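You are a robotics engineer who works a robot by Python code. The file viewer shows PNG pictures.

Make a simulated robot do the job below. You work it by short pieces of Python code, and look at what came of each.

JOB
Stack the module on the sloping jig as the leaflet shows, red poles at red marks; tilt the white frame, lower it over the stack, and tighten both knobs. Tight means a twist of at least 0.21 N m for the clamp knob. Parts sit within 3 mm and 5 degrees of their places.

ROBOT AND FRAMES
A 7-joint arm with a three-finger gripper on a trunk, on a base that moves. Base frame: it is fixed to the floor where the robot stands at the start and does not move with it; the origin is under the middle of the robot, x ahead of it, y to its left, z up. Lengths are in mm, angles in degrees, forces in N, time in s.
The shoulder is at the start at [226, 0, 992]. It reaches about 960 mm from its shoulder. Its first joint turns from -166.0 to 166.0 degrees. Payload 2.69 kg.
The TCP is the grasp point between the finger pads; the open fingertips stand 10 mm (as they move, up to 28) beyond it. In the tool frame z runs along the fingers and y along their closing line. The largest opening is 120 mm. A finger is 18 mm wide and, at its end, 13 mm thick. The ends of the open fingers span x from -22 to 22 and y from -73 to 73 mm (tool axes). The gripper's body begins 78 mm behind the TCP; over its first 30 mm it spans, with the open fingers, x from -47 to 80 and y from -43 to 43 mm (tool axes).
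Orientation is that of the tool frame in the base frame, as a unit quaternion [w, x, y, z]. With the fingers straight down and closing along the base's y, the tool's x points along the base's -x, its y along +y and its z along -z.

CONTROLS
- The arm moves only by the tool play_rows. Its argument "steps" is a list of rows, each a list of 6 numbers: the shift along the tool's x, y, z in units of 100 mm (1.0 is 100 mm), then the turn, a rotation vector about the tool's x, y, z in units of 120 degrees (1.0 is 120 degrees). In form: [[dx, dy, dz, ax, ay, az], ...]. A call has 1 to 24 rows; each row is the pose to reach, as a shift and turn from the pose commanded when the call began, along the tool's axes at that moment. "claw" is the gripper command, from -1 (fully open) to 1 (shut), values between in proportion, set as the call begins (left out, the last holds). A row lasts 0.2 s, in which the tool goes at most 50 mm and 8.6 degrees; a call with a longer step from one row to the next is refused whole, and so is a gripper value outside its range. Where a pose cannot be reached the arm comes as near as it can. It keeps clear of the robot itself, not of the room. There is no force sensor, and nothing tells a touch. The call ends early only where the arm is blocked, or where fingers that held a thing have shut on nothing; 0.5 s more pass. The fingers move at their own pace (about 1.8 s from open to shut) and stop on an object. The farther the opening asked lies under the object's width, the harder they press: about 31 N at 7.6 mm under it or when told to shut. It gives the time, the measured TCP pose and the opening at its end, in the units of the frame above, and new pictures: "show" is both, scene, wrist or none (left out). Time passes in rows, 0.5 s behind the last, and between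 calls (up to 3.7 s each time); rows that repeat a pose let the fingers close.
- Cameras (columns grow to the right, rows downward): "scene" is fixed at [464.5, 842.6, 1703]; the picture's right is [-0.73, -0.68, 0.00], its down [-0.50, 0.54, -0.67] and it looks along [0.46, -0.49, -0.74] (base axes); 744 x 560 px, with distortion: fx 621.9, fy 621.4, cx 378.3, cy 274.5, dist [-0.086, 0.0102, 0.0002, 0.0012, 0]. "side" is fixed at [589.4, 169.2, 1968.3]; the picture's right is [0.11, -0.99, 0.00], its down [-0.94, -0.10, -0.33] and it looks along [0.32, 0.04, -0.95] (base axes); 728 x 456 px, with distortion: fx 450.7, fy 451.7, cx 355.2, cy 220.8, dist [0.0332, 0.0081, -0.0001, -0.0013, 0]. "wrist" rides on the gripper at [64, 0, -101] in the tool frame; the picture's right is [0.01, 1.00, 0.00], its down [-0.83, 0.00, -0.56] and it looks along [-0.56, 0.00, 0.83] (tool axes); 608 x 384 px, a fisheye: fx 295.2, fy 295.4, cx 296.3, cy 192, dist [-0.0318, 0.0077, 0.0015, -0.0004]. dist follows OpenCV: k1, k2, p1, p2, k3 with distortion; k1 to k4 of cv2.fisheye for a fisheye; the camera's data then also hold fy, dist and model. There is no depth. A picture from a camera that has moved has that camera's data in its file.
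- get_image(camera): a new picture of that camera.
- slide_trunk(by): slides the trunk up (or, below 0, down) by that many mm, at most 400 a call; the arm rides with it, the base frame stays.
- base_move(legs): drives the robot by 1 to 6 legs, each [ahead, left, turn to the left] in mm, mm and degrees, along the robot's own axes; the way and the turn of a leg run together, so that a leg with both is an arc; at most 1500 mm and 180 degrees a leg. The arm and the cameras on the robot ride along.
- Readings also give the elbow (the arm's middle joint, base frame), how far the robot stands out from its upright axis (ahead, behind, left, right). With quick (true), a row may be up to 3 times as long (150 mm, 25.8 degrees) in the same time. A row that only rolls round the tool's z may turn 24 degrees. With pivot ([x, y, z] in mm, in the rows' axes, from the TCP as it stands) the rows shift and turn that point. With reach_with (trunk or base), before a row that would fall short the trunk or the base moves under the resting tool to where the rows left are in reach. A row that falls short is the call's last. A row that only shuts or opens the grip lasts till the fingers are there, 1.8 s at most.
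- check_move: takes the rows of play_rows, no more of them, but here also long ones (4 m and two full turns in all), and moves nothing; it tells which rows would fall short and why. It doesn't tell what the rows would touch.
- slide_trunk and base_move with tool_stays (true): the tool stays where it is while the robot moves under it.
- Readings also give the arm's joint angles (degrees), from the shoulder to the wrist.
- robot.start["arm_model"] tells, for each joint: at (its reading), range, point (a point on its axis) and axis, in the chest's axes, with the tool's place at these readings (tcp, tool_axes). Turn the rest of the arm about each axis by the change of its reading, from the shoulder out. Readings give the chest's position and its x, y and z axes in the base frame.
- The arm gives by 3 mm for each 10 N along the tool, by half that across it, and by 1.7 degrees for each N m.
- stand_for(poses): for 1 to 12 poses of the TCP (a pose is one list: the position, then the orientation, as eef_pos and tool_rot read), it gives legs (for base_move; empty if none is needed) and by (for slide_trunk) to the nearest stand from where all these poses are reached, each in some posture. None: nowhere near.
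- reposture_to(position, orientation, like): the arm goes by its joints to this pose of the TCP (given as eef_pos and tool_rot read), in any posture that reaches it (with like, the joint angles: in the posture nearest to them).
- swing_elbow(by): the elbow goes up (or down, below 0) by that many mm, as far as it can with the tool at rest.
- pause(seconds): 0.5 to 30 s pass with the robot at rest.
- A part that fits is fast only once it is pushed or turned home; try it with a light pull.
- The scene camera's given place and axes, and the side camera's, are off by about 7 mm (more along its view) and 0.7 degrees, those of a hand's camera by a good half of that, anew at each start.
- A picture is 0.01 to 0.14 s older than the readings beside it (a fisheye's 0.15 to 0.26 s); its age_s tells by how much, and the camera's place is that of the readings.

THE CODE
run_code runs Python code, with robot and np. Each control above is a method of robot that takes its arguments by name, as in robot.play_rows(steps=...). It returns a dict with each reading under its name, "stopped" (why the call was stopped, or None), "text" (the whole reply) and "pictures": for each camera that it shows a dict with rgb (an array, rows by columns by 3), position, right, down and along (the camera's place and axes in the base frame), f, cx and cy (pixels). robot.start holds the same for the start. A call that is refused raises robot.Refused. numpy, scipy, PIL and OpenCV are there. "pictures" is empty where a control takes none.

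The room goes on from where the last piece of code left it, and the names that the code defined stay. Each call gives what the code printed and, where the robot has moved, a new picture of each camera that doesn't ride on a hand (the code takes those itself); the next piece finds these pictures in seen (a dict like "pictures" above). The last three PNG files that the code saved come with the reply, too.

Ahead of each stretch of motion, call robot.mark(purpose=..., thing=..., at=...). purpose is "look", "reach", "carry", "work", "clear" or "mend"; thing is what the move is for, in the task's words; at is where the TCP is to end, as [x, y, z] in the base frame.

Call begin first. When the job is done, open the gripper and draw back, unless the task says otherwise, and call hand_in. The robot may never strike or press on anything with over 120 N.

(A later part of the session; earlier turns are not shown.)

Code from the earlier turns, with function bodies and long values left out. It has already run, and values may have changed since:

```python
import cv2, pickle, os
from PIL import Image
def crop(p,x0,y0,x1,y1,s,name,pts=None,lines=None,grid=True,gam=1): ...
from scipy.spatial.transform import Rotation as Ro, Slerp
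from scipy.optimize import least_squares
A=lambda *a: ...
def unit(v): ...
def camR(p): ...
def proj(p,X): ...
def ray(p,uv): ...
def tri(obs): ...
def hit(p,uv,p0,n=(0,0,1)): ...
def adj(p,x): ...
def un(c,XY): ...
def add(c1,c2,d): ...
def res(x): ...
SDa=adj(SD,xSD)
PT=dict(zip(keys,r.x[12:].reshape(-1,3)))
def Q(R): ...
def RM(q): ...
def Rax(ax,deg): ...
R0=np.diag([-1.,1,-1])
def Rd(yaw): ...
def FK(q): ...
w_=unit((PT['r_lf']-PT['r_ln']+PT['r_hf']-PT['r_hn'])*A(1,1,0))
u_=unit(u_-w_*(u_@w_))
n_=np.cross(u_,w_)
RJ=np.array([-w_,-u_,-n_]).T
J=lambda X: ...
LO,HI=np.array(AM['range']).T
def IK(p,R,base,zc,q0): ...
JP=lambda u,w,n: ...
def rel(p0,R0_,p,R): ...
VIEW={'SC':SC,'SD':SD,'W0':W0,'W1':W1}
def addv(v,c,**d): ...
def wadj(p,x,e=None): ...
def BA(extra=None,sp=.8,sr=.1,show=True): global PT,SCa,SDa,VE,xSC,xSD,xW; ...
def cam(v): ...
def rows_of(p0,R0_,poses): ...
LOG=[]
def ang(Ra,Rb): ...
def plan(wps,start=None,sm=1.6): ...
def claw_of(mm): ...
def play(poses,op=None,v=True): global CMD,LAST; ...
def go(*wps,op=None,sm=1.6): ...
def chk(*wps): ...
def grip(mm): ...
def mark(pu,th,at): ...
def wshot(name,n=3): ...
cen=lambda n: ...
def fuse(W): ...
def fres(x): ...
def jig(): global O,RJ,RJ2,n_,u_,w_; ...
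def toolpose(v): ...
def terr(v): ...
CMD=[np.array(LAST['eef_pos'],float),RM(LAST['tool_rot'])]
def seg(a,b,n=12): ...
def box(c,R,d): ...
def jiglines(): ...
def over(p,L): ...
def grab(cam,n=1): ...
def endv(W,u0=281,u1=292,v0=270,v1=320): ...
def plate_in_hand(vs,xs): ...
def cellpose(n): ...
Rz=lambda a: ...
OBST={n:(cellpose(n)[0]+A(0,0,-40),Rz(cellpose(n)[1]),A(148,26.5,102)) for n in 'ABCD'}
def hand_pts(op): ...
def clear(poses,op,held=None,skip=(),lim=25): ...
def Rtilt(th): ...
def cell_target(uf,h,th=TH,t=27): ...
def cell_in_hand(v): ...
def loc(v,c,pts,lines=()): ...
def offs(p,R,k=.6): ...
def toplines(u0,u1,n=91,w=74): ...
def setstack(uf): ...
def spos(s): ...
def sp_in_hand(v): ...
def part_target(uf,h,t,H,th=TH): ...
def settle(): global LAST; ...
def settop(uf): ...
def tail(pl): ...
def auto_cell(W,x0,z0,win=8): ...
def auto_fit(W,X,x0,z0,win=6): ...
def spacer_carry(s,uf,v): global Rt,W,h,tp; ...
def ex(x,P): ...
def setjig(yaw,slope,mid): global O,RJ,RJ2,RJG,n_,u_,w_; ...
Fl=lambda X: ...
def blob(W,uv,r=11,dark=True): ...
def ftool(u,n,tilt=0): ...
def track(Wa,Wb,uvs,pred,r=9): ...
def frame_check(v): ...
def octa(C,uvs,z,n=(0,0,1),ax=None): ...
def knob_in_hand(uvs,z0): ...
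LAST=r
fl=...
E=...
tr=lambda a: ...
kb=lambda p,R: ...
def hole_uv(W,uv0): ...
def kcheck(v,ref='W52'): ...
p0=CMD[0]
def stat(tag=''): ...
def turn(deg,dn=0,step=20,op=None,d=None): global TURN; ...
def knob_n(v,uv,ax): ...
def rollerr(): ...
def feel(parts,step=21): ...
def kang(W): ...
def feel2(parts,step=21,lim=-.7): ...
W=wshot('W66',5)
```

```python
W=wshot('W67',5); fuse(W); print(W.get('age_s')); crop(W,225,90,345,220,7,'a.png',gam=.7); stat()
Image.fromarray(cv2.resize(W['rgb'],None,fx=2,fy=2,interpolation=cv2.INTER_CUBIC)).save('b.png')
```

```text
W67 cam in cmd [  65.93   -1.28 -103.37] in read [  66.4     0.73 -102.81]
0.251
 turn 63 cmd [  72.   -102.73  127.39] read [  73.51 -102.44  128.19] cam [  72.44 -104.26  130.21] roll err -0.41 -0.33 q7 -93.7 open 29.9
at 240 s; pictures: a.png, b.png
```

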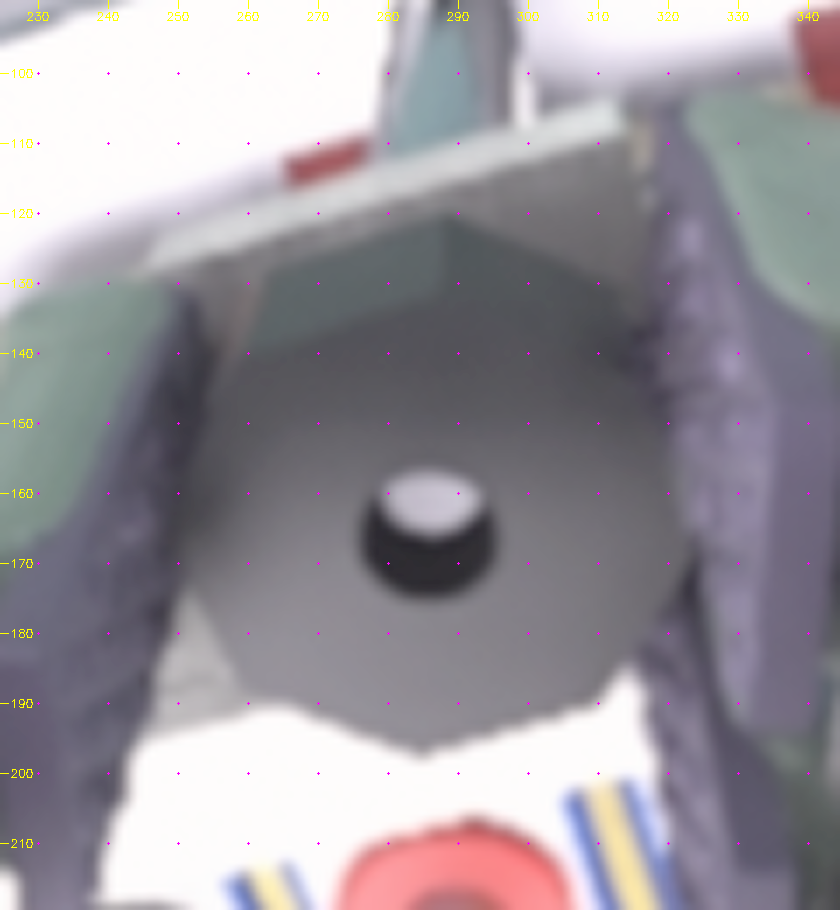

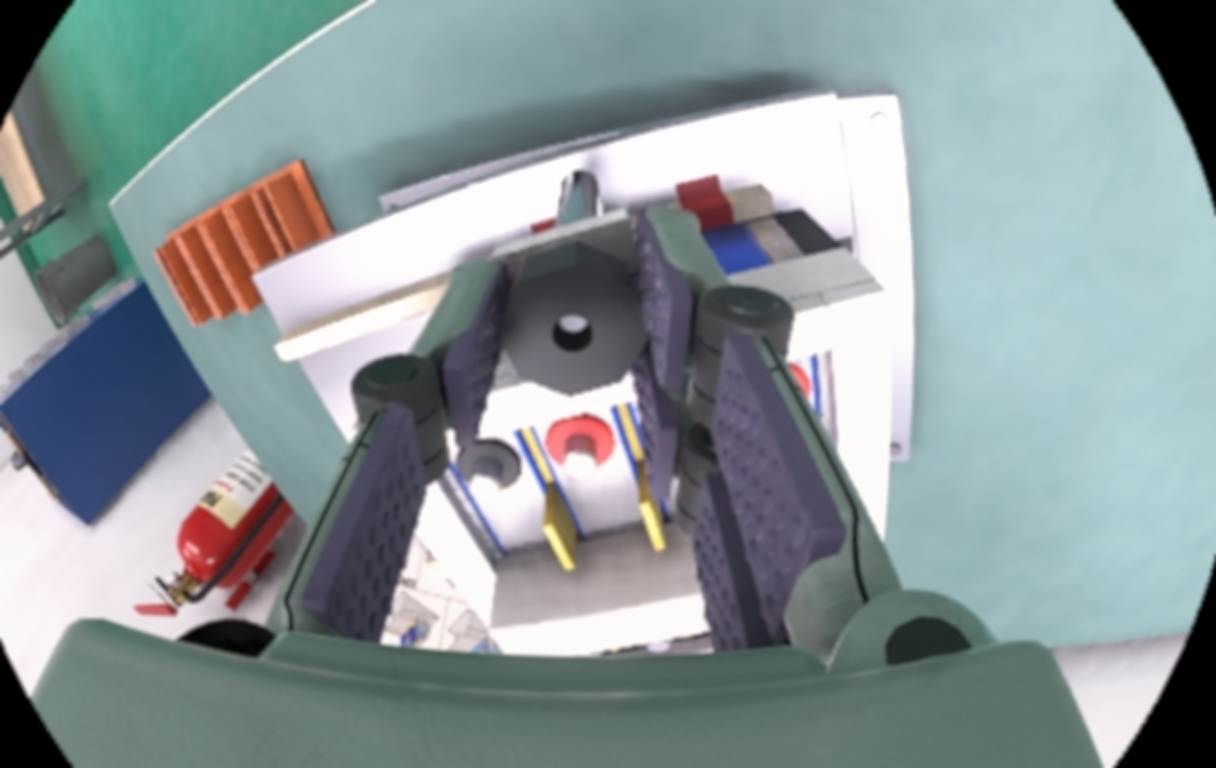

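```python
mark('work','clamp knob (near stud)',CMD[0])
turn(32,step=11); W=wshot('W68',5); fuse(W); print(kang(W)); crop(W,225,90,345,220,5,'a.png',gam=.7)
turn(6,step=3); W=wshot('W69',5); fuse(W); print(kang(W)); crop(W,225,90,345,220,5,'b.png',gam=.7)
```

```text
turn 95 cmd [  72.   -102.73  127.39] read [  70.54 -103.28  129.23] cam [  69.92 -105.86  129.35] roll err -1.04 -0.97 q7 -60.7 open 30.7
W68 cam in cmd [  68.39   -2.13 -102.38] in read [  66.6    -1.32 -100.74]
(-1.6, -18.0)
 turn 101 cmd [  72.   -102.73  127.39] read [  72.82 -104.62  128.99] cam [  71.58 -105.29  130.07] roll err -0.34 -0.36 q7 -55.3 open 30.2
W69 cam in cmd [  66.41   -1.99 -103.17] in read [  65.61    0.19 -101.95]
(-3.8, -17.1)
at 242 s; pictures: scene, side, a.png, b.png
```

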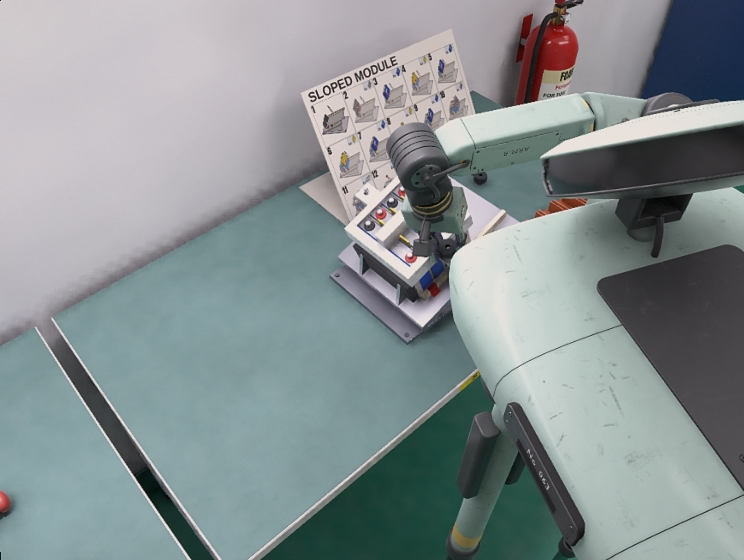

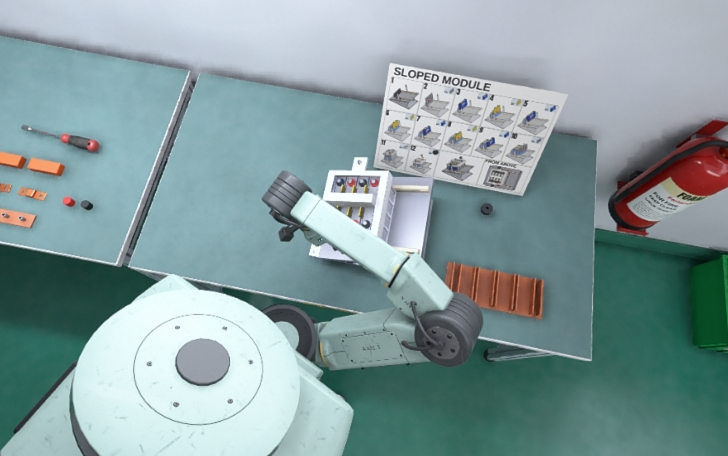

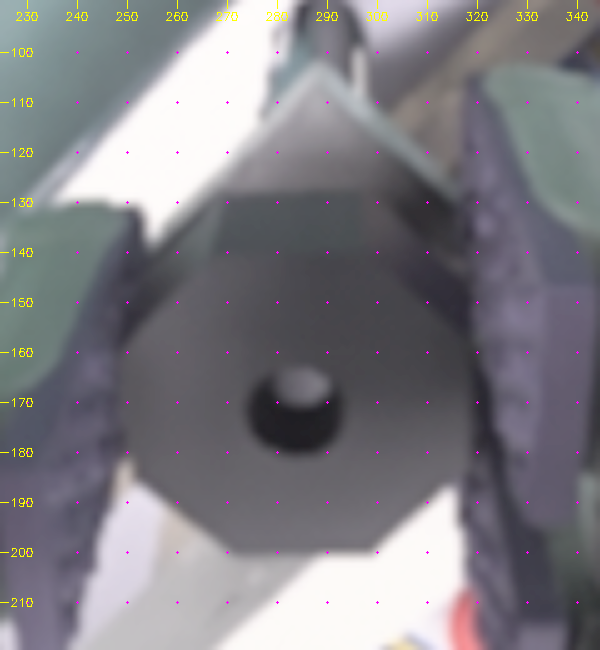

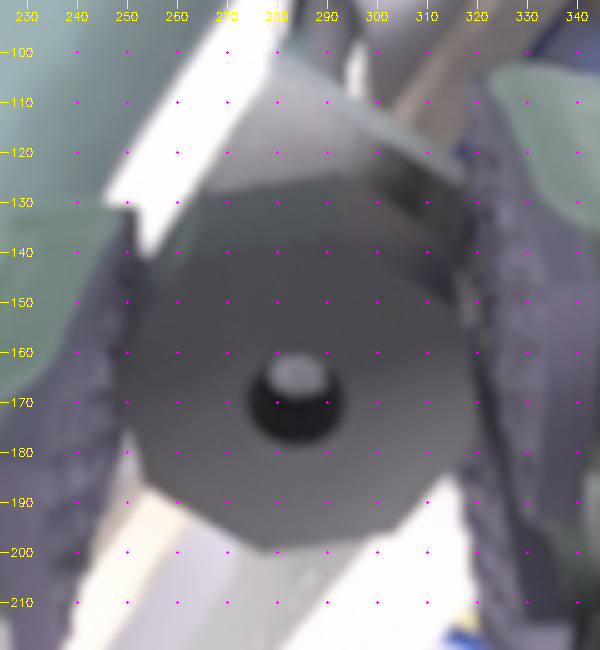

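```python
print(PT['K2'], list(OBST.keys()))
for v in VIEW:
    try:
        C=cam(v); uv=proj(C,PT['K2'])[0]; d=np.linalg.norm(C['position']-PT['K2'])
        if 20<uv[0]<590 and 10<uv[1]<310 and d<330: print(v,uv.round(0),round(d))
    except Exception as e: pass
C=cam('W40'); uv=proj(C,PT['K2'])[0]; crop(C,uv[0]-40,uv[1]-40,uv[0]+40,uv[1]+40,9,'a.png',gam=.6); print(uv)
uv=proj(SDa,PT['K2'])[0]; S=grab('side',8); crop(S,uv[0]-20,uv[1]-20,uv[0]+20,uv[1]+20,16,'b.png',gam=.6,pts=[uv]); print(uv)
```

```text
[1054.13 -134.18  818.96] ['ramp', 'stop', 'postn', 'postf', 'railn', 'railf', 'stack', 'table', 'K2', 'wall', 'leaflet', 'tabs', 'poles', 'frame', 'ears', 'bar']
[505.74  12.91]
[487.07 207.87]
at 242 s; pictures: a.png, b.png
```

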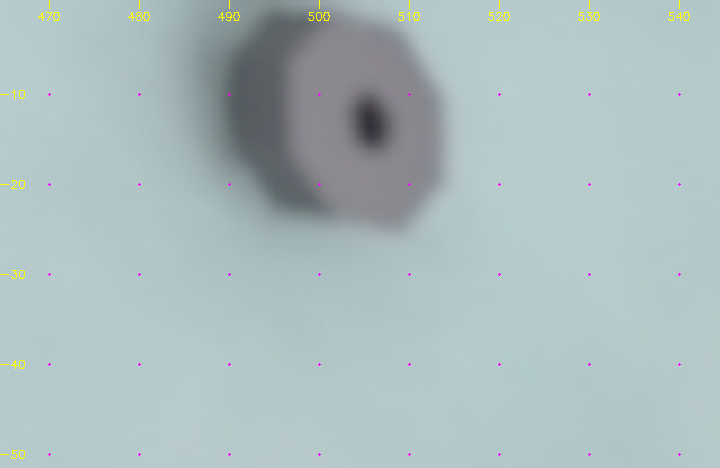

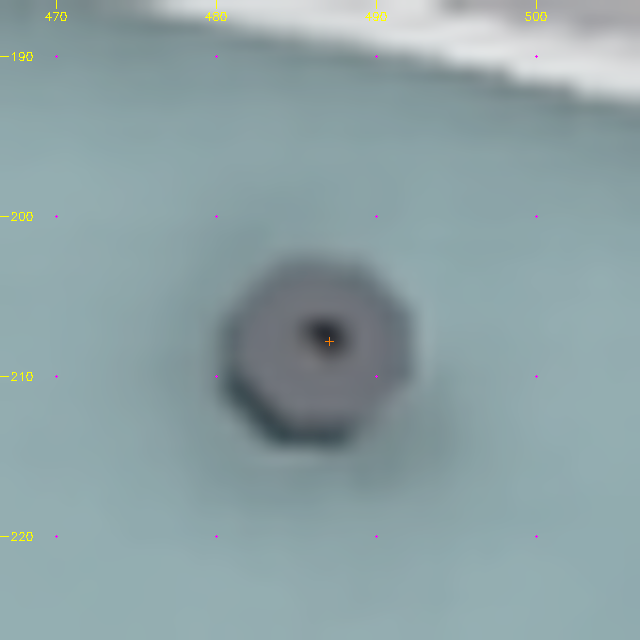

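```python
c0=(465,0,9)
uvs=[un(c0,a) for a in [(393,28),(441,100),(446,182),(405,235),(338,218),(290,148),(285,62),(328,13)]]
print(octa(cam('W40'),uvs,819))
c1=(467,187,16)
print(octa(SDa,[un(c1,a) for a in [(290,257),(362,260),(412,310),(410,380),(225,320)]],819))
print(Rd(0),Rd(-60)); print(CMD[1], np.degrees(np.arctan2(-CMD[1][1,0],-CMD[1][0,0])))
for k in ['leaflet','bar','frame','ears','wall']: print(k,OBST[k][0],OBST[k][2])
print(RJ, np.degrees(np.arctan2(-RJ[1,0],-RJ[0,0])), n_)
```

```text
(array([1053.59, -133.56,  819.  ]), np.float64(-18.659117948921864), np.float64(15.874261108116416))
(array([1060.87, -135.85,  819.  ]), np.float64(5.9871381322051125), np.float64(13.985731587025132))
[[-1.  0.  0.]
 [ 0.  1.  0.]
 [ 0.  0. -1.]] [[-0.5   0.87  0.  ]
 [ 0.87  0.5   0.  ]
 [ 0.    0.   -1.  ]]
[[-0.42  0.91 -0.03]
 [ 0.85  0.38 -0.36]
 [-0.31 -0.17 -0.93]] -63.68357593769782
leaflet [1204.23  -33.18  929.96] [424. 304.   4.]
bar [972.59 227.29 975.19] [122.  22.  26.]
frame [971.84 217.6  950.  ] [160. 165.  30.]
ears [972.17 221.9  961.2 ] [ 35. 238.   6.]
wall [1496.17  379.   1000.  ] [ 100. 3000. 2000.]
[[-1.    0.07 -0.03]
 [ 0.08  0.93 -0.36]
 [-0.   -0.36 -0.93]] -4.4 [0.03 0.36 0.93]
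at 242 s; pictures: none, as the robot has not moved
```

```python
K2=A(1053.9,-133.9,819)
def path(yaw):
    p0,R0=CMD; RK=Rd(yaw); S=Slerp([0,1],Ro.from_matrix([R0,RK]))
    g=K2+A(0,0,10.8)-RK@A(0,.6,0)
    return [(p0+n_*35,R0,22),(p0+n_*60+A(10,-50,20),S(.2).as_matrix(),40),(A(990,-20,1020),S(.75).as_matrix(),48),(g+A(-15,20,110),RK,45),(g+A(0,0,45),RK,30)],g,RK
for yaw in (-41.2,-86.2):
    wp,g,RK=path(yaw); chk(*wp); pl=plan(wp); clear(pl,50)
    tip=PT['pf_t']; chk(*wp,(g,RK),(g+A(-20,20,150),RK),(tip+n_*110,RJ@Rz(-20)),(tip+n_*38.5,RJ@Rz(-20)))
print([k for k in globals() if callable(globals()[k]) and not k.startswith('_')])
```

```text
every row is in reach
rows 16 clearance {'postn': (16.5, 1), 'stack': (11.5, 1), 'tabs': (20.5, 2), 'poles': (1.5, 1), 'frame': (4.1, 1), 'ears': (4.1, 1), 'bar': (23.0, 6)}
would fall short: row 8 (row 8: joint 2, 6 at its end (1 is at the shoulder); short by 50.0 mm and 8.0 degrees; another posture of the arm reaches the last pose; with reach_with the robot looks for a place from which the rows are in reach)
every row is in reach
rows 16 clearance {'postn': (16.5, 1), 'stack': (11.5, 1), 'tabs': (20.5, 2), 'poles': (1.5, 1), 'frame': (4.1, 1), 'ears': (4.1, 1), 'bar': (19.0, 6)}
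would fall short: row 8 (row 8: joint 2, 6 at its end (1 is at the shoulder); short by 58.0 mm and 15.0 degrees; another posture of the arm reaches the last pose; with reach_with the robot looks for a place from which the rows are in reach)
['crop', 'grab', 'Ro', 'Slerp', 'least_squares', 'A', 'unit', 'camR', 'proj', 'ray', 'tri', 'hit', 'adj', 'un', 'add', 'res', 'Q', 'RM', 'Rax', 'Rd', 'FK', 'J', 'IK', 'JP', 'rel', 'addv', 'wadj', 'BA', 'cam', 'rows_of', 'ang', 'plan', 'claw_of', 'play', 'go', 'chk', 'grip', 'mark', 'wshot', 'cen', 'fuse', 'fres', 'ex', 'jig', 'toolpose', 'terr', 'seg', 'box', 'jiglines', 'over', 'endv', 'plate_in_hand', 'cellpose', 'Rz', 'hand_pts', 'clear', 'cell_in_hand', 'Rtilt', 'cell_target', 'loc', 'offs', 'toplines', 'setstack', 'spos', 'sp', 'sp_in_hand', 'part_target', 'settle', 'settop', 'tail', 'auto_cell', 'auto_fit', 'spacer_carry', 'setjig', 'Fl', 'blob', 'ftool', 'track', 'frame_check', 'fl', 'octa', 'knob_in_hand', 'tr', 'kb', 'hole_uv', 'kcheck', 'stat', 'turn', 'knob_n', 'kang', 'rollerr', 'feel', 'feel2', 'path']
at 242 s; pictures: scene, side
```

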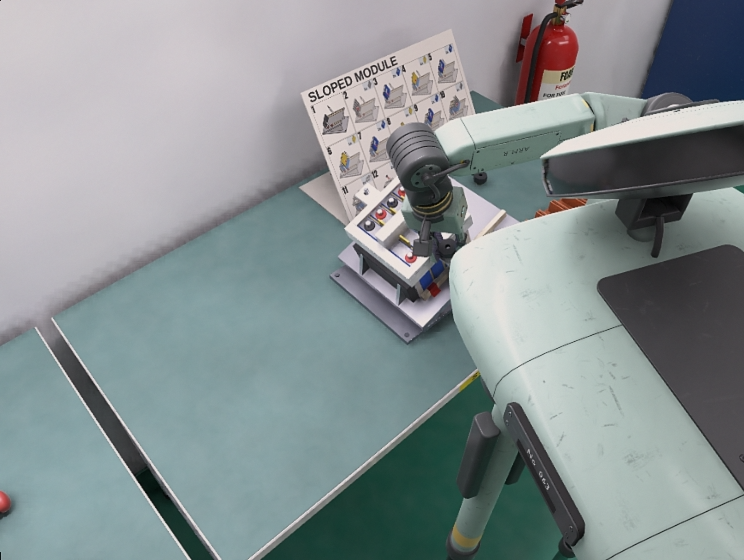

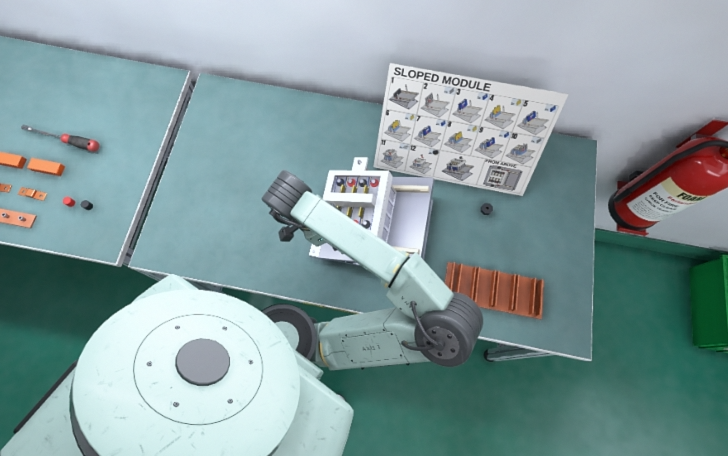

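```python
wp,g,RK=path(-41.2)
RF=RJ@Rz(-20); S=Slerp([0,1],Ro.from_matrix([RK,RF]))
print(tip,tip+n_*38.5)
for f,h in [(.8,70),(.9,60),(1,55)]:
    chk(*wp,(g,RK),(g+A(-20,20,150),S(.15).as_matrix()),(tip+n_*h+u_*60,S(f).as_matrix()),(tip+n_*38.5,RF),(tip+n_*15,RF),(tip+n_*15,RF@Rz(150)),(tip+n_*15,RF@Rz(179)))
for l in LOG[-40:]: print(l[0][0].round(0),np.round(l[4]),l[5][2])
```

```text
[1075.23  220.48  978.62] [1076.29  234.3  1014.54]
every row is in reach
every row is in reach
every row is in reach
[949. 688. 829.] [ -25.  108.  -93.  105.  -74.   83. -102.] 993.5
[949. 688. 829.] [ -25.  108.  -93.  105.  -74.   83. -102.] 993.5
[ 871.  250. 1014.] [  51.  117.  -50.  135.  -50.  115. -150.] 993.6
[ 871.  245. 1005.] [  51.  116.  -51.  136.  -52.  115. -150.] 993.6
[ 871.  243. 1001.] [  52.  115.  -51.  136.  -52.  115. -150.] 993.6
[870. 242. 997.] [  52.  115.  -51.  137.  -53.  114. -150.] 993.7
[870. 240. 994.] [  52.  115.  -52.  137.  -53.  114. -150.] 994.0
[870. 240. 994.] [ 58. 122. -52. 137. -51. 108. -36.] 993.9
[870. 240. 994.] [ 60. 124. -52. 137. -51. 105. 157.] 994.3
[870. 240. 994.] [ 60. 124. -52. 137. -51. 105. 157.] 992.7
[870. 241. 996.] [  51.  114.  -52.  137.  -53.  115. -149.] 992.7
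[872. 242. 997.] [  51.  114.  -52.  137.  -53.  115. -149.] 992.7
[872. 242. 997.] [  51.  114.  -52.  137.  -53.  115. -149.] 992.7
[871. 242. 995.] [ 60. 124. -52. 137. -51. 105. 158.] 992.3
[871. 242. 995.] [ 60. 124. -53. 137. -51. 105. 158.] 992.3
[871. 242. 995.] [  51.  114.  -52.  137.  -53.  115. -149.] 993.0
[871. 242. 995.] [  51.  114.  -52.  137.  -53.  115. -149.] 993.0
[871. 241. 994.] [ 60. 124. -53. 137. -51. 105. 158.] 992.6
[871. 241. 994.] [ 60. 124. -53. 137. -51. 105. 158.] 992.6
[871. 241. 994.] [  51.  114.  -52.  137.  -53.  115. -149.] 993.7
[871. 241. 994.] [  51.  114.  -52.  137.  -53.  115. -149.] 993.7
[871. 241. 994.] [ 58. 122. -52. 137. -51. 107. -30.] 991.7
[871. 241. 993.] [ 59. 122. -52. 137. -51. 107.  75.] 991.4
[871. 241. 993.] [ 60. 124. -53. 137. -51. 105. 158.] 992.1
[871. 241. 993.] [ 60. 124. -52. 137. -51. 104. 157.] 992.1
[871. 241. 993.] [  51.  114.  -52.  138.  -53.  115. -148.] 993.9
[871. 241. 993.] [  51.  114.  -52.  137.  -53.  115. -149.] 993.8
[871. 241. 993.] [ 59. 122. -53. 137. -52. 106. -93.] 993.1
[871. 241. 993.] [ 58. 122. -53. 137. -52. 107. -30.] 993.5
[871. 241. 993.] [ 59. 122. -53. 137. -52. 107. -16.] 993.3
[871. 241. 993.] [ 58. 122. -53. 137. -52. 107.  15.] 994.6
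[871. 241. 993.] [ 58. 122. -53. 137. -52. 107.  57.] 994.6
[871. 241. 993.] [ 58. 122. -52. 137. -52. 107. 107.] 991.9
[871. 241. 993.] [ 60. 124. -52. 137. -51. 105. 157.] 991.7
[871. 241. 993.] [ 60. 124. -52. 137. -51. 104. 157.] 991.7
[871. 241. 993.] [  51.  114.  -52.  137.  -53.  115. -149.] 991.7
[871. 241. 993.] [  51.  114.  -52.  137.  -53.  115. -149.] 991.7
[871. 241. 993.] [ 59. 122. -52. 137. -52. 107. -94.] 991.9
[871. 241. 993.] [ 57. 121. -52. 137. -52. 108. -61.] 991.8
[871. 241. 993.] [ 58. 122. -53. 137. -51. 107. -55.] 991.9
at 242 s; pictures: scene, side
```

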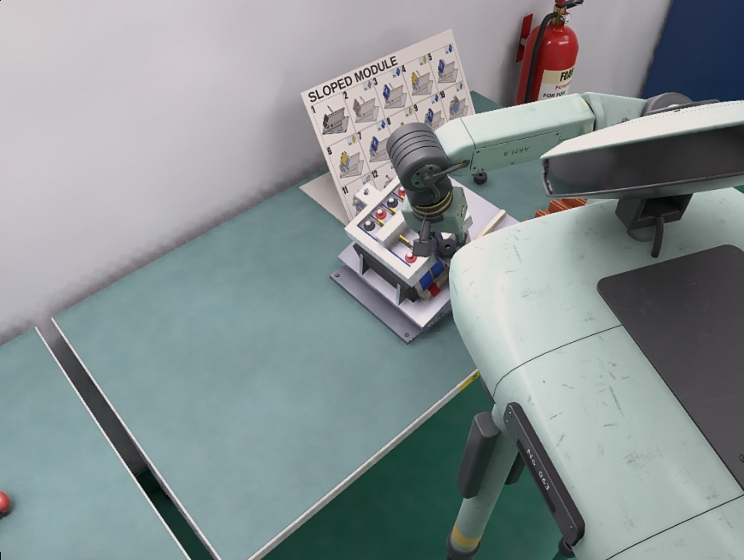

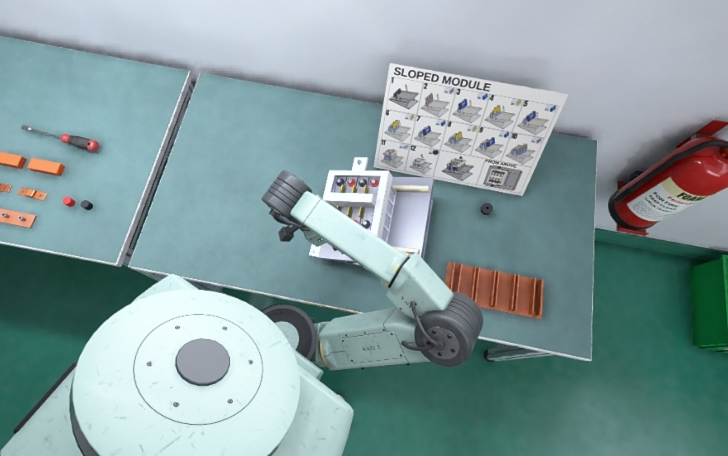

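```python
q=np.array(LAST['joint angles']); base=(435.9,419.2,-28.3)
wp,g,RK=path(-41.2)
for w in wp+[(g,RK)]:
    q,e,el=IK(w[0],w[1],base,992,q); print(q.round(0),round(e,1),el.round(0))
mark('clear','clamp knob (near stud)',wp[0][0])
grip(46); stat('open')
mark('reach','second clamp knob',g)
pl=tail(plan(wp)); clear(pl,46); play(pl); print(LAST['elbow'])
W=wshot('W70',5); fuse(W); uv=proj(cam('W70'),K2)[0]; print(uv)
crop(W,235,85,345,185,7,'a.png',gam=.7,pts=[uv]); Image.fromarray(W['rgb']).save('b.png')
```

```text
[ 51. 119. -49. 133. -49. 115. -49.] 0.0 [ 718.   19. 1187.]
[ 60. 119. -45. 125. -50. 117. -68.] 0.0 [ 669.   10. 1188.]
[  68.  119.  -76.   95.  -65.  100. -128.] 0.0 [ 635.   -1. 1174.]
[  57.  119.  -99.   75.  -60.   89. -152.] 0.0 [ 695.   -2. 1161.]
[  52.  119. -113.   72.  -55.   80. -156.] 0.0 [ 721.    0. 1154.]
[  50.  119. -120.   74.  -52.   73. -157.] 0.0 [ 729.    1. 1151.]
t 242.7 rows 1 cmd [870.6  240.84 992.71] err [-0.2   0.66  1.29] rot [-0.33 -0.16 -0.3 ] open 45.8 q [ 58. 123. -53. 137. -52. 106. -55.] chest 991.8
open turn 101 cmd [  72.   -102.73  127.39] read [  71.87 -102.98  128.83] cam [  70.31 -104.12  129.24] roll err 0.34 0.32 q7 -54.8 open 45.8
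rows 17 clearance {'postn': (14.5, 1), 'stack': (11.6, 1), 'tabs': (22.2, 1), 'poles': (3.2, 1), 'frame': (4.1, 1), 'ears': (4.1, 1), 'bar': (24.9, 6)}
t 246.4 rows 17 cmd [1053.5  -134.35  874.8 ] err [-0.3   0.05  0.3 ] rot [ 0.07 -0.15 -0.27] open 45.8 q [  55.   99.  -84.   72.  -83.   99. -149.] chest 994.1
[711.5, -33.5, 1055.0]
W70 cam in cmd [  65.89   -0.2  -101.8 ] in read [  65.51   -0.09 -101.58]
[287.13 128.18]
at 246 s; pictures: scene, side, a.png, b.png
```

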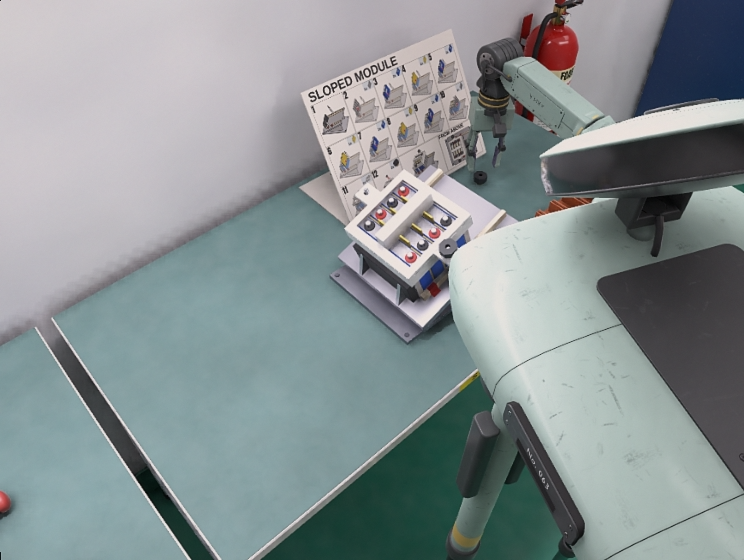

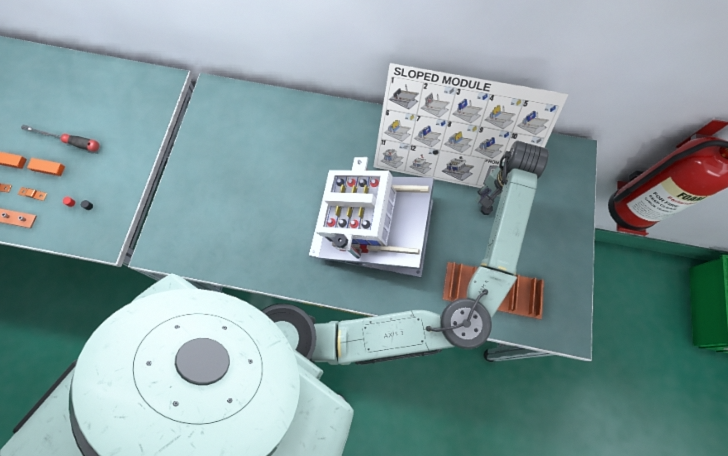

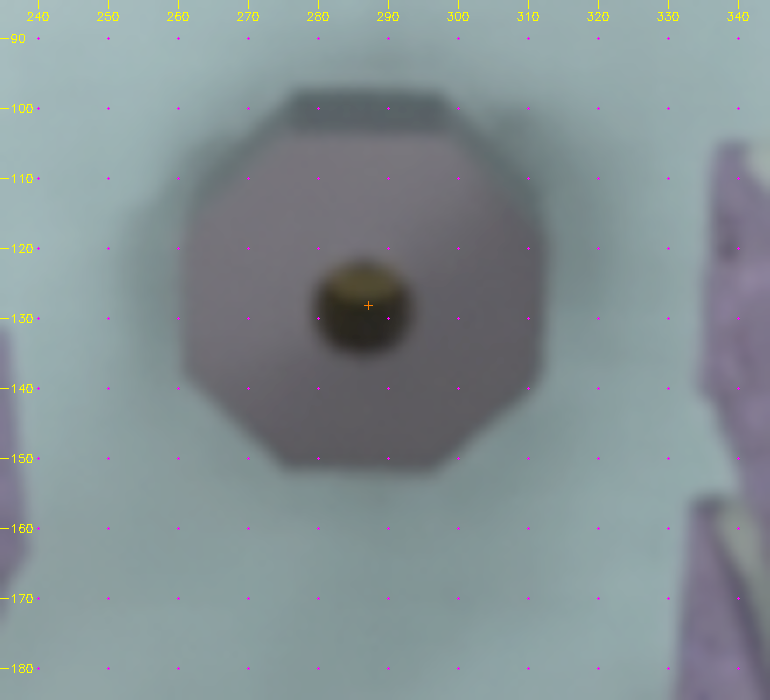

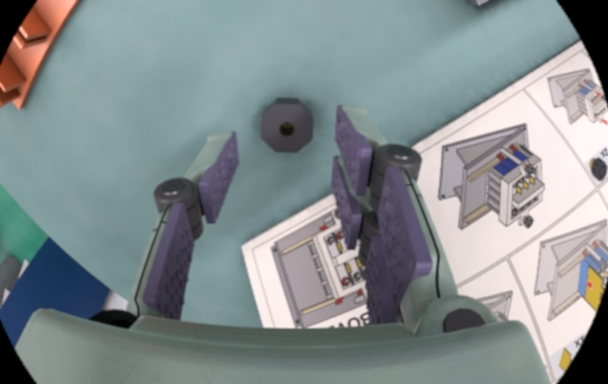

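```python
c=(235,85,7)
x=knob_in_hand([un(c,a) for a in [(287,134),(447,136),(547,240),(543,384),(437,474),(281,471),(181,373),(186,232)]],55.8)
R=CMD[1]; g=CMD[0]+R@A(x[0]+.4,x[1]-.5,0); g[2]=K2[2]+10.8; print(g, x[2]-10.8)
assert abs(x[0])<3 and abs(x[1])<3 and abs(x[2]-55.8)<2.5 and abs(x[3])<5
mark('reach','second clamp knob',g)
go((g,R@Rz(x[3]),22)); grip(0); print(LAST['elbow'])
W=wshot('W71',5); fuse(W); crop(W,225,90,345,220,6,'a.png',gam=.7); print(kang(W))
```

```text
knob [-1.08  0.28 56.81  1.62] 0.9273789366163783
[1053.88 -134.97  829.8 ] 46.00936469125351
t 247.6 rows 4 cmd [1053.88 -134.97  829.8 ] err [-0.28  1.57  0.4 ] rot [ 0.06 -0.15  0.16] open 45.8 q [  56.   96.  -86.   74.  -86.   95. -147.] chest 994.1
t 248.6 rows 1 cmd [1053.88 -134.97  829.8 ] err [-0.28  1.67  0.3 ] rot [ 0.06 -0.15  0.16] open 29.3 q [  56.   96.  -86.   74.  -86.   95. -147.] chest 994.1
[706.0, -38.1, 1029.9]
W71 cam in cmd [  65.53    0.58 -100.8 ] in read [  64.09   -0.03 -100.57]
(0.0, -14.8)
at 249 s; pictures: scene, side, a.png
```

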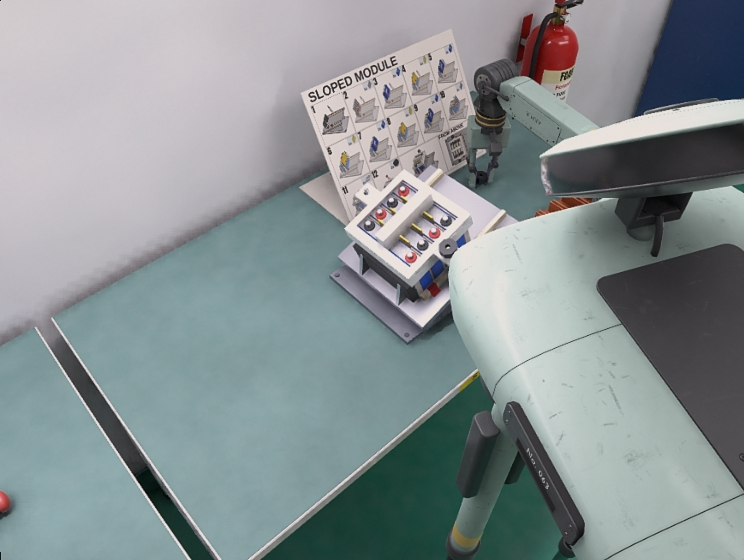

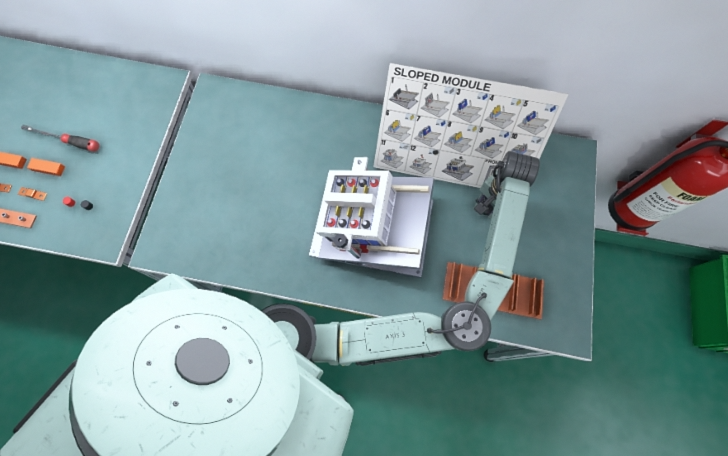

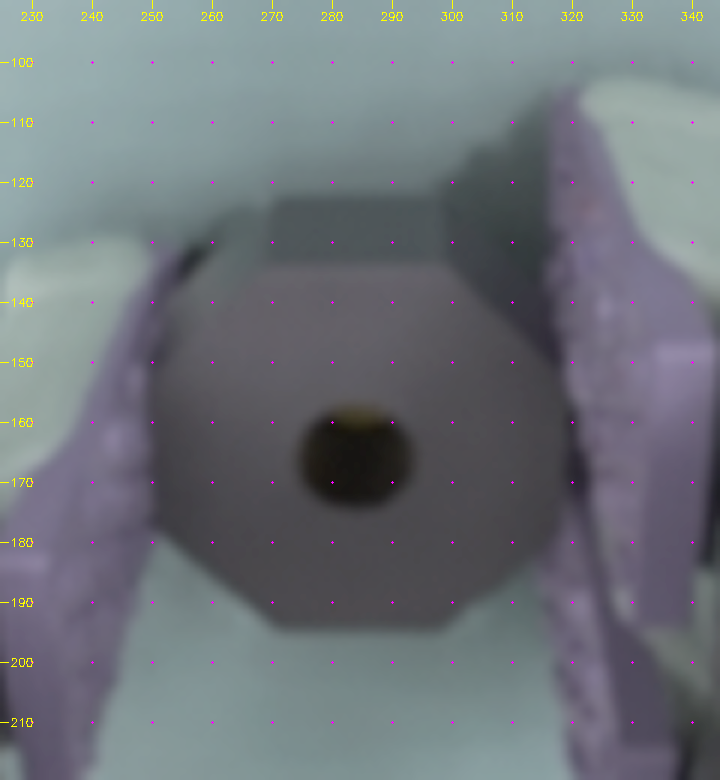

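```python
c=(225,90,6)
xk=knob_in_hand([un(c,a) for a in [(268,264),(450,265),None,None,(447,631),(275,631),(152,527),None]],11)
OBST.pop('K2',None); OBST['knob1']=(JP(71,-103,108),np.c_[u_,w_,n_],A(33,33,21))
RF=RJ@Rz(-20); p0,R0=CMD; S=Slerp([0,1],Ro.from_matrix([R0,RF]))
tip=JP(71.1,102.4,112.5); hov=tip+n_*38.5-RF@A(xk[0],xk[1],0)
wp=[(p0+A(0,0,40),R0,25),(p0+A(-10,50,160),S(.25).as_matrix(),45),(A(1058,90,1068),S(.68).as_matrix(),45),(hov+n_*22+u_*25,RF,38),(hov+n_*8,RF,22),(hov,RF,10)]
pl=tail(plan(wp)); clear(pl,30,held=(A(0,0,21),A(32,32,21)),lim=45); chk(*wp)
def IK2(p,R,q0,q2):
    Rb=Rax((0,0,1),base[2]); c=A(base[0],base[1],993)+Rb@A(126.3,0,0); pl=Rb.T@(p-c);Rl=Rb.T@R
    def f(q):
        t,T,P=FK(q); return np.r_[t-pl,np.degrees(Ro.from_matrix(T@Rl.T).as_rotvec())*5,(q[1]-q2)*.02]
    r=least_squares(f,np.clip(q0,LO+.1,HI-.1),bounds=(np.r_[LO[:6],-400],np.r_[HI[:6],400])); return r.x,np.abs(r.fun[:6]).max(),FK(r.x)[2]@Rb.T+c
q=np.array(LAST['joint angles'])
for P in pl[::2]+[pl[-1]]:
    q,e,pts=IK2(P[0],P[1],q,q[1]); X=np.vstack([np.linspace(pts[i],pts[i+1],12) for i in range(1,5)]); m={}
    for k,(c_,R,d) in OBST.items():
        qq=np.abs((X-c_)@R)-d/2; m[k]=(np.linalg.norm(np.maximum(qq,0),axis=1)+np.minimum(qq.max(1),0)).min()
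    k=min(m,key=m.get); print(P[0].round(0),q.round(0),round(e,1),pts[3].round(0),k,round(m[k]))
# hand clearance through the whole twist at the far stud
sv=CMD; CMD=[tip+n_*15,RF]; clear([(tip+n_*15,RF@Rz(a)) for a in range(15,330,15)],40,lim=45); CMD=sv
```

```text
Traceback (most recent call last):
  File "code113", line 2, in <module>
    xk=knob_in_hand([un(c,a) for a in [(268,264),(450,265),None,None,(447,631),(275,631),(152,527),None]],11)
                     ~~^^^^^
  File "code6", line 36, in un
    def un(c,XY): return A(c[0]+(XY[0]+.5)/c[2]-.5,c[1]+(XY[1]+.5)/c[2]-.5)
                                 ~~^^^
TypeError: 'NoneType' object is not subscriptable
at 249 s; pictures: none, as the robot has not moved
```

```python
c=(225,90,6)
xk=knob_in_hand([None if a is None else un(c,a) for a in [(268,264),(450,265),None,None,(447,631),(275,631),(152,527),None]],11)
OBST.pop('K2',None); OBST['knob1']=(JP(71,-103,108),np.c_[u_,w_,n_],A(33,33,21))
RF=RJ@Rz(-20); p0,R0=CMD; S=Slerp([0,1],Ro.from_matrix([R0,RF]))
tip=JP(71.1,102.4,112.5); hov=tip+n_*38.5-RF@A(xk[0],xk[1],0)
wp=[(p0+A(0,0,40),R0,25),(p0+A(-10,50,160),S(.25).as_matrix(),45),(A(1058,90,1068),S(.68).as_matrix(),45),(hov+n_*22+u_*25,RF,38),(hov+n_*8,RF,22),(hov,RF,10)]
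pl=tail(plan(wp)); clear(pl,30,held=(A(0,0,21),A(32,32,21)),lim=45); chk(*wp)
def IK2(p,R,q0,q2):
    Rb=Rax((0,0,1),base[2]); c=A(base[0],base[1],993)+Rb@A(126.3,0,0); pl=Rb.T@(p-c);Rl=Rb.T@R
    def f(q):
        t,T,P=FK(q); return np.r_[t-pl,np.degrees(Ro.from_matrix(T@Rl.T).as_rotvec())*5,(q[1]-q2)*.02]
    r=least_squares(f,np.clip(q0,LO+.1,HI-.1),bounds=(np.r_[LO[:6],-400],np.r_[HI[:6],400])); return r.x,np.abs(r.fun[:6]).max(),FK(r.x)[2]@Rb.T+c
q=np.array(LAST['joint angles'])
for P in pl[::2]+[pl[-1]]:
    q,e,pts=IK2(P[0],P[1],q,q[1]); X=np.vstack([np.linspace(pts[i],pts[i+1],12) for i in range(1,5)]); m={}
    for k,(c_,R,d) in OBST.items():
        qq=np.abs((X-c_)@R)-d/2; m[k]=(np.linalg.norm(np.maximum(qq,0),axis=1)+np.minimum(qq.max(1),0)).min()
    k=min(m,key=m.get); print(P[0].round(0),q.round(0),round(e,1),pts[3].round(0),k,round(m[k]))
sv=CMD; CMD=[tip+n_*15,RF]; clear([(tip+n_*15,RF@Rz(a)) for a in range(15,330,15)],40,lim=45); CMD=sv
```

```text
knob [ 0.04  0.67 10.17  0.69] 0.9832086139517742
rows 17 clearance {'table': (1.9, 1), 'leaflet': (28.9, 1), 'frame': (22.5, 17), 'stack': (31.0, 17), 'poles': (24.7, 17), 'postf': (10.2, 17), 'ears': (22.5, 17), 'tabs': (35.8, 17)}
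every row is in reach
[1054. -135.  838.] [  56.   96.  -85.   74.  -86.   96. -147.] 0.0 [ 707.  -40. 1031.] ramp 178
[1052. -124.  894.] [  54.   96.  -76.   74.  -89.  105. -148.] 0.0 [ 715.  -38. 1037.] ramp 175
[1046.  -88.  975.] [  52.  100.  -69.   77.  -90.  115. -153.] 0.0 [ 725.  -31. 1066.] ramp 182
[1049.  -16. 1020.] [  51.  108.  -70.   85.  -81.  115. -153.] 0.0 [ 729.  -14. 1118.] knob1 200
[1056.   65. 1056.] [  47.  117.  -71.   90.  -74.  115. -154.] 0.0 [ 746.   13. 1165.] knob1 197
[1065.  141. 1058.] [  41.  120.  -72.   95.  -71.  115. -154.] 0.0 [ 776.   38. 1182.] knob1 187
[1074.  211. 1043.] [  32.  121.  -73.   99.  -71.  115. -153.] 0.0 [ 814.   63. 1185.] knob1 170
[1076.  235. 1018.] [  30.  121.  -76.  102.  -71.  112. -150.] 0.0 [ 825.   70. 1184.] knob1 165
[1076.  234. 1015.] [  30.  121.  -77.  102.  -71.  112. -150.] 0.0 [ 825.   70. 1183.] knob1 165
[1076.  234. 1015.] [  30.  121.  -77.  102.  -71.  112. -150.] 0.0 [ 825.   70. 1183.] knob1 165
rows 21 clearance {'postf': (9.8, 17), 'stack': (10.1, 21), 'tabs': (23.1, 17), 'poles': (4.1, 17), 'frame': (2.5, 1), 'ears': (2.5, 1)}
at 249 s; pictures: scene, side
```

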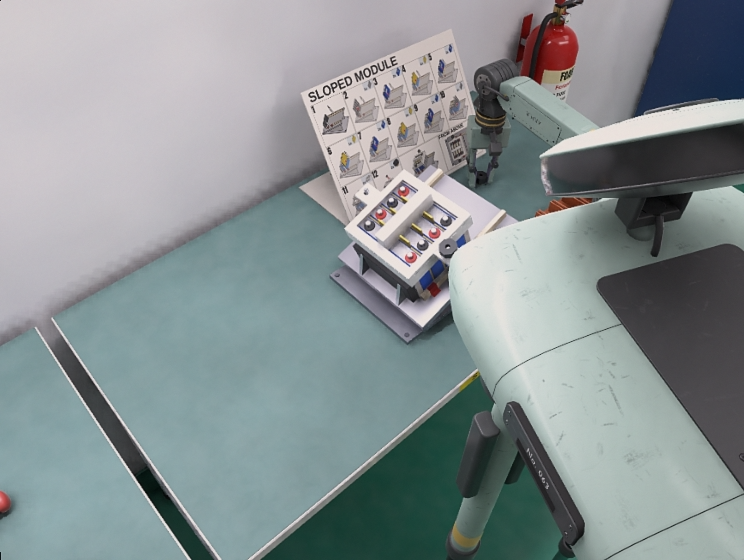

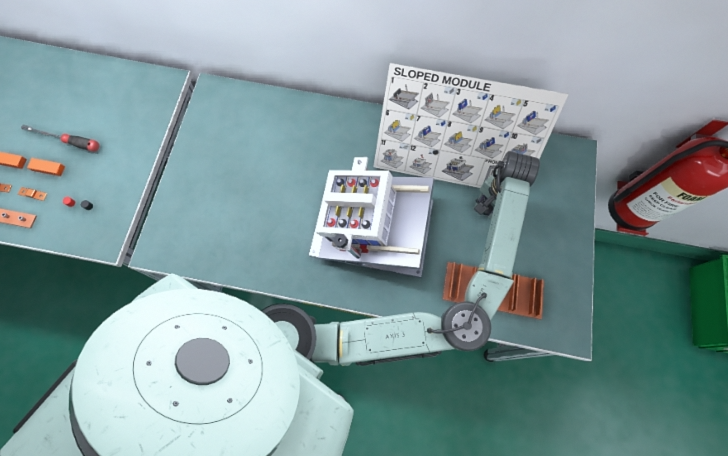

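```python
S2=Slerp([0,1],Ro.from_matrix([Rd(-24),RF]))
wp=[(p0+A(0,0,40),R0,25),(p0+A(-10,50,160),Rd(-24),45),(A(1058,90,1064),S2(.56).as_matrix(),45),(hov+n_*22+u_*25,RF,38),(hov+n_*8,RF,22),(hov,RF,10)]
pl=tail(plan(wp)); clear(pl,30,held=(A(0,0,21),A(32,32,21)),lim=45); t=robot.check_move(steps=rows_of(*CMD,pl))['text']; print(t); assert t.startswith('every')
mark('carry','second clamp knob',tip+n_*18)
play(pl); TURN=0
W=wshot('W72',6); fuse(W); C=cam('W72'); crop(W,150,20,420,230,4,'a.png',gam=.8,grid=False)
crop(W,150,20,420,230,4,'b.png',gam=.8,grid=False,lines=[proj(C,np.array(L)) for L in fl(97)],pts=proj(C,np.array([tip]+[JP(*E[k]) for k in E if k[0]=='f'])))
print(E)
```

```text
rows 20 clearance {'table': (1.8, 1), 'leaflet': (28.9, 1), 'frame': (22.5, 20), 'stack': (31.0, 20), 'poles': (24.7, 20), 'postf': (10.2, 20), 'ears': (22.5, 20), 'tabs': (35.8, 20)}
every row is in reach
t 253.0 rows 20 cmd [1076.06  233.82 1014.63] err [-1.46  0.08  0.47] rot [-0.09 -0.37 -0.21] open 29.3 q [  30.  119.  -75.  102.  -72.  113. -150.] chest 991.5
W72 cam in cmd [  64.83    0.77 -100.69] in read [  62.98   -0.17 -100.53]
{'no_d': array([  53.38, -119.08,   97.  ]), 'no_u': array([  87.99, -119.02,   97.  ]), 'ni_d': array([ 53.52, -82.77,  97.  ]), 'ni_u': array([ 87.58, -82.93,  97.  ]), 'fo_d': array([ 52.99, 118.08,  97.  ]), 'fo_u': array([ 86.97, 117.97,  97.  ]), 'fi_d': array([52.98, 82.1 , 97.  ]), 'fi_u': array([86.98, 81.94, 97.  ])}
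at 253 s; pictures: scene, side, a.png, b.png
```

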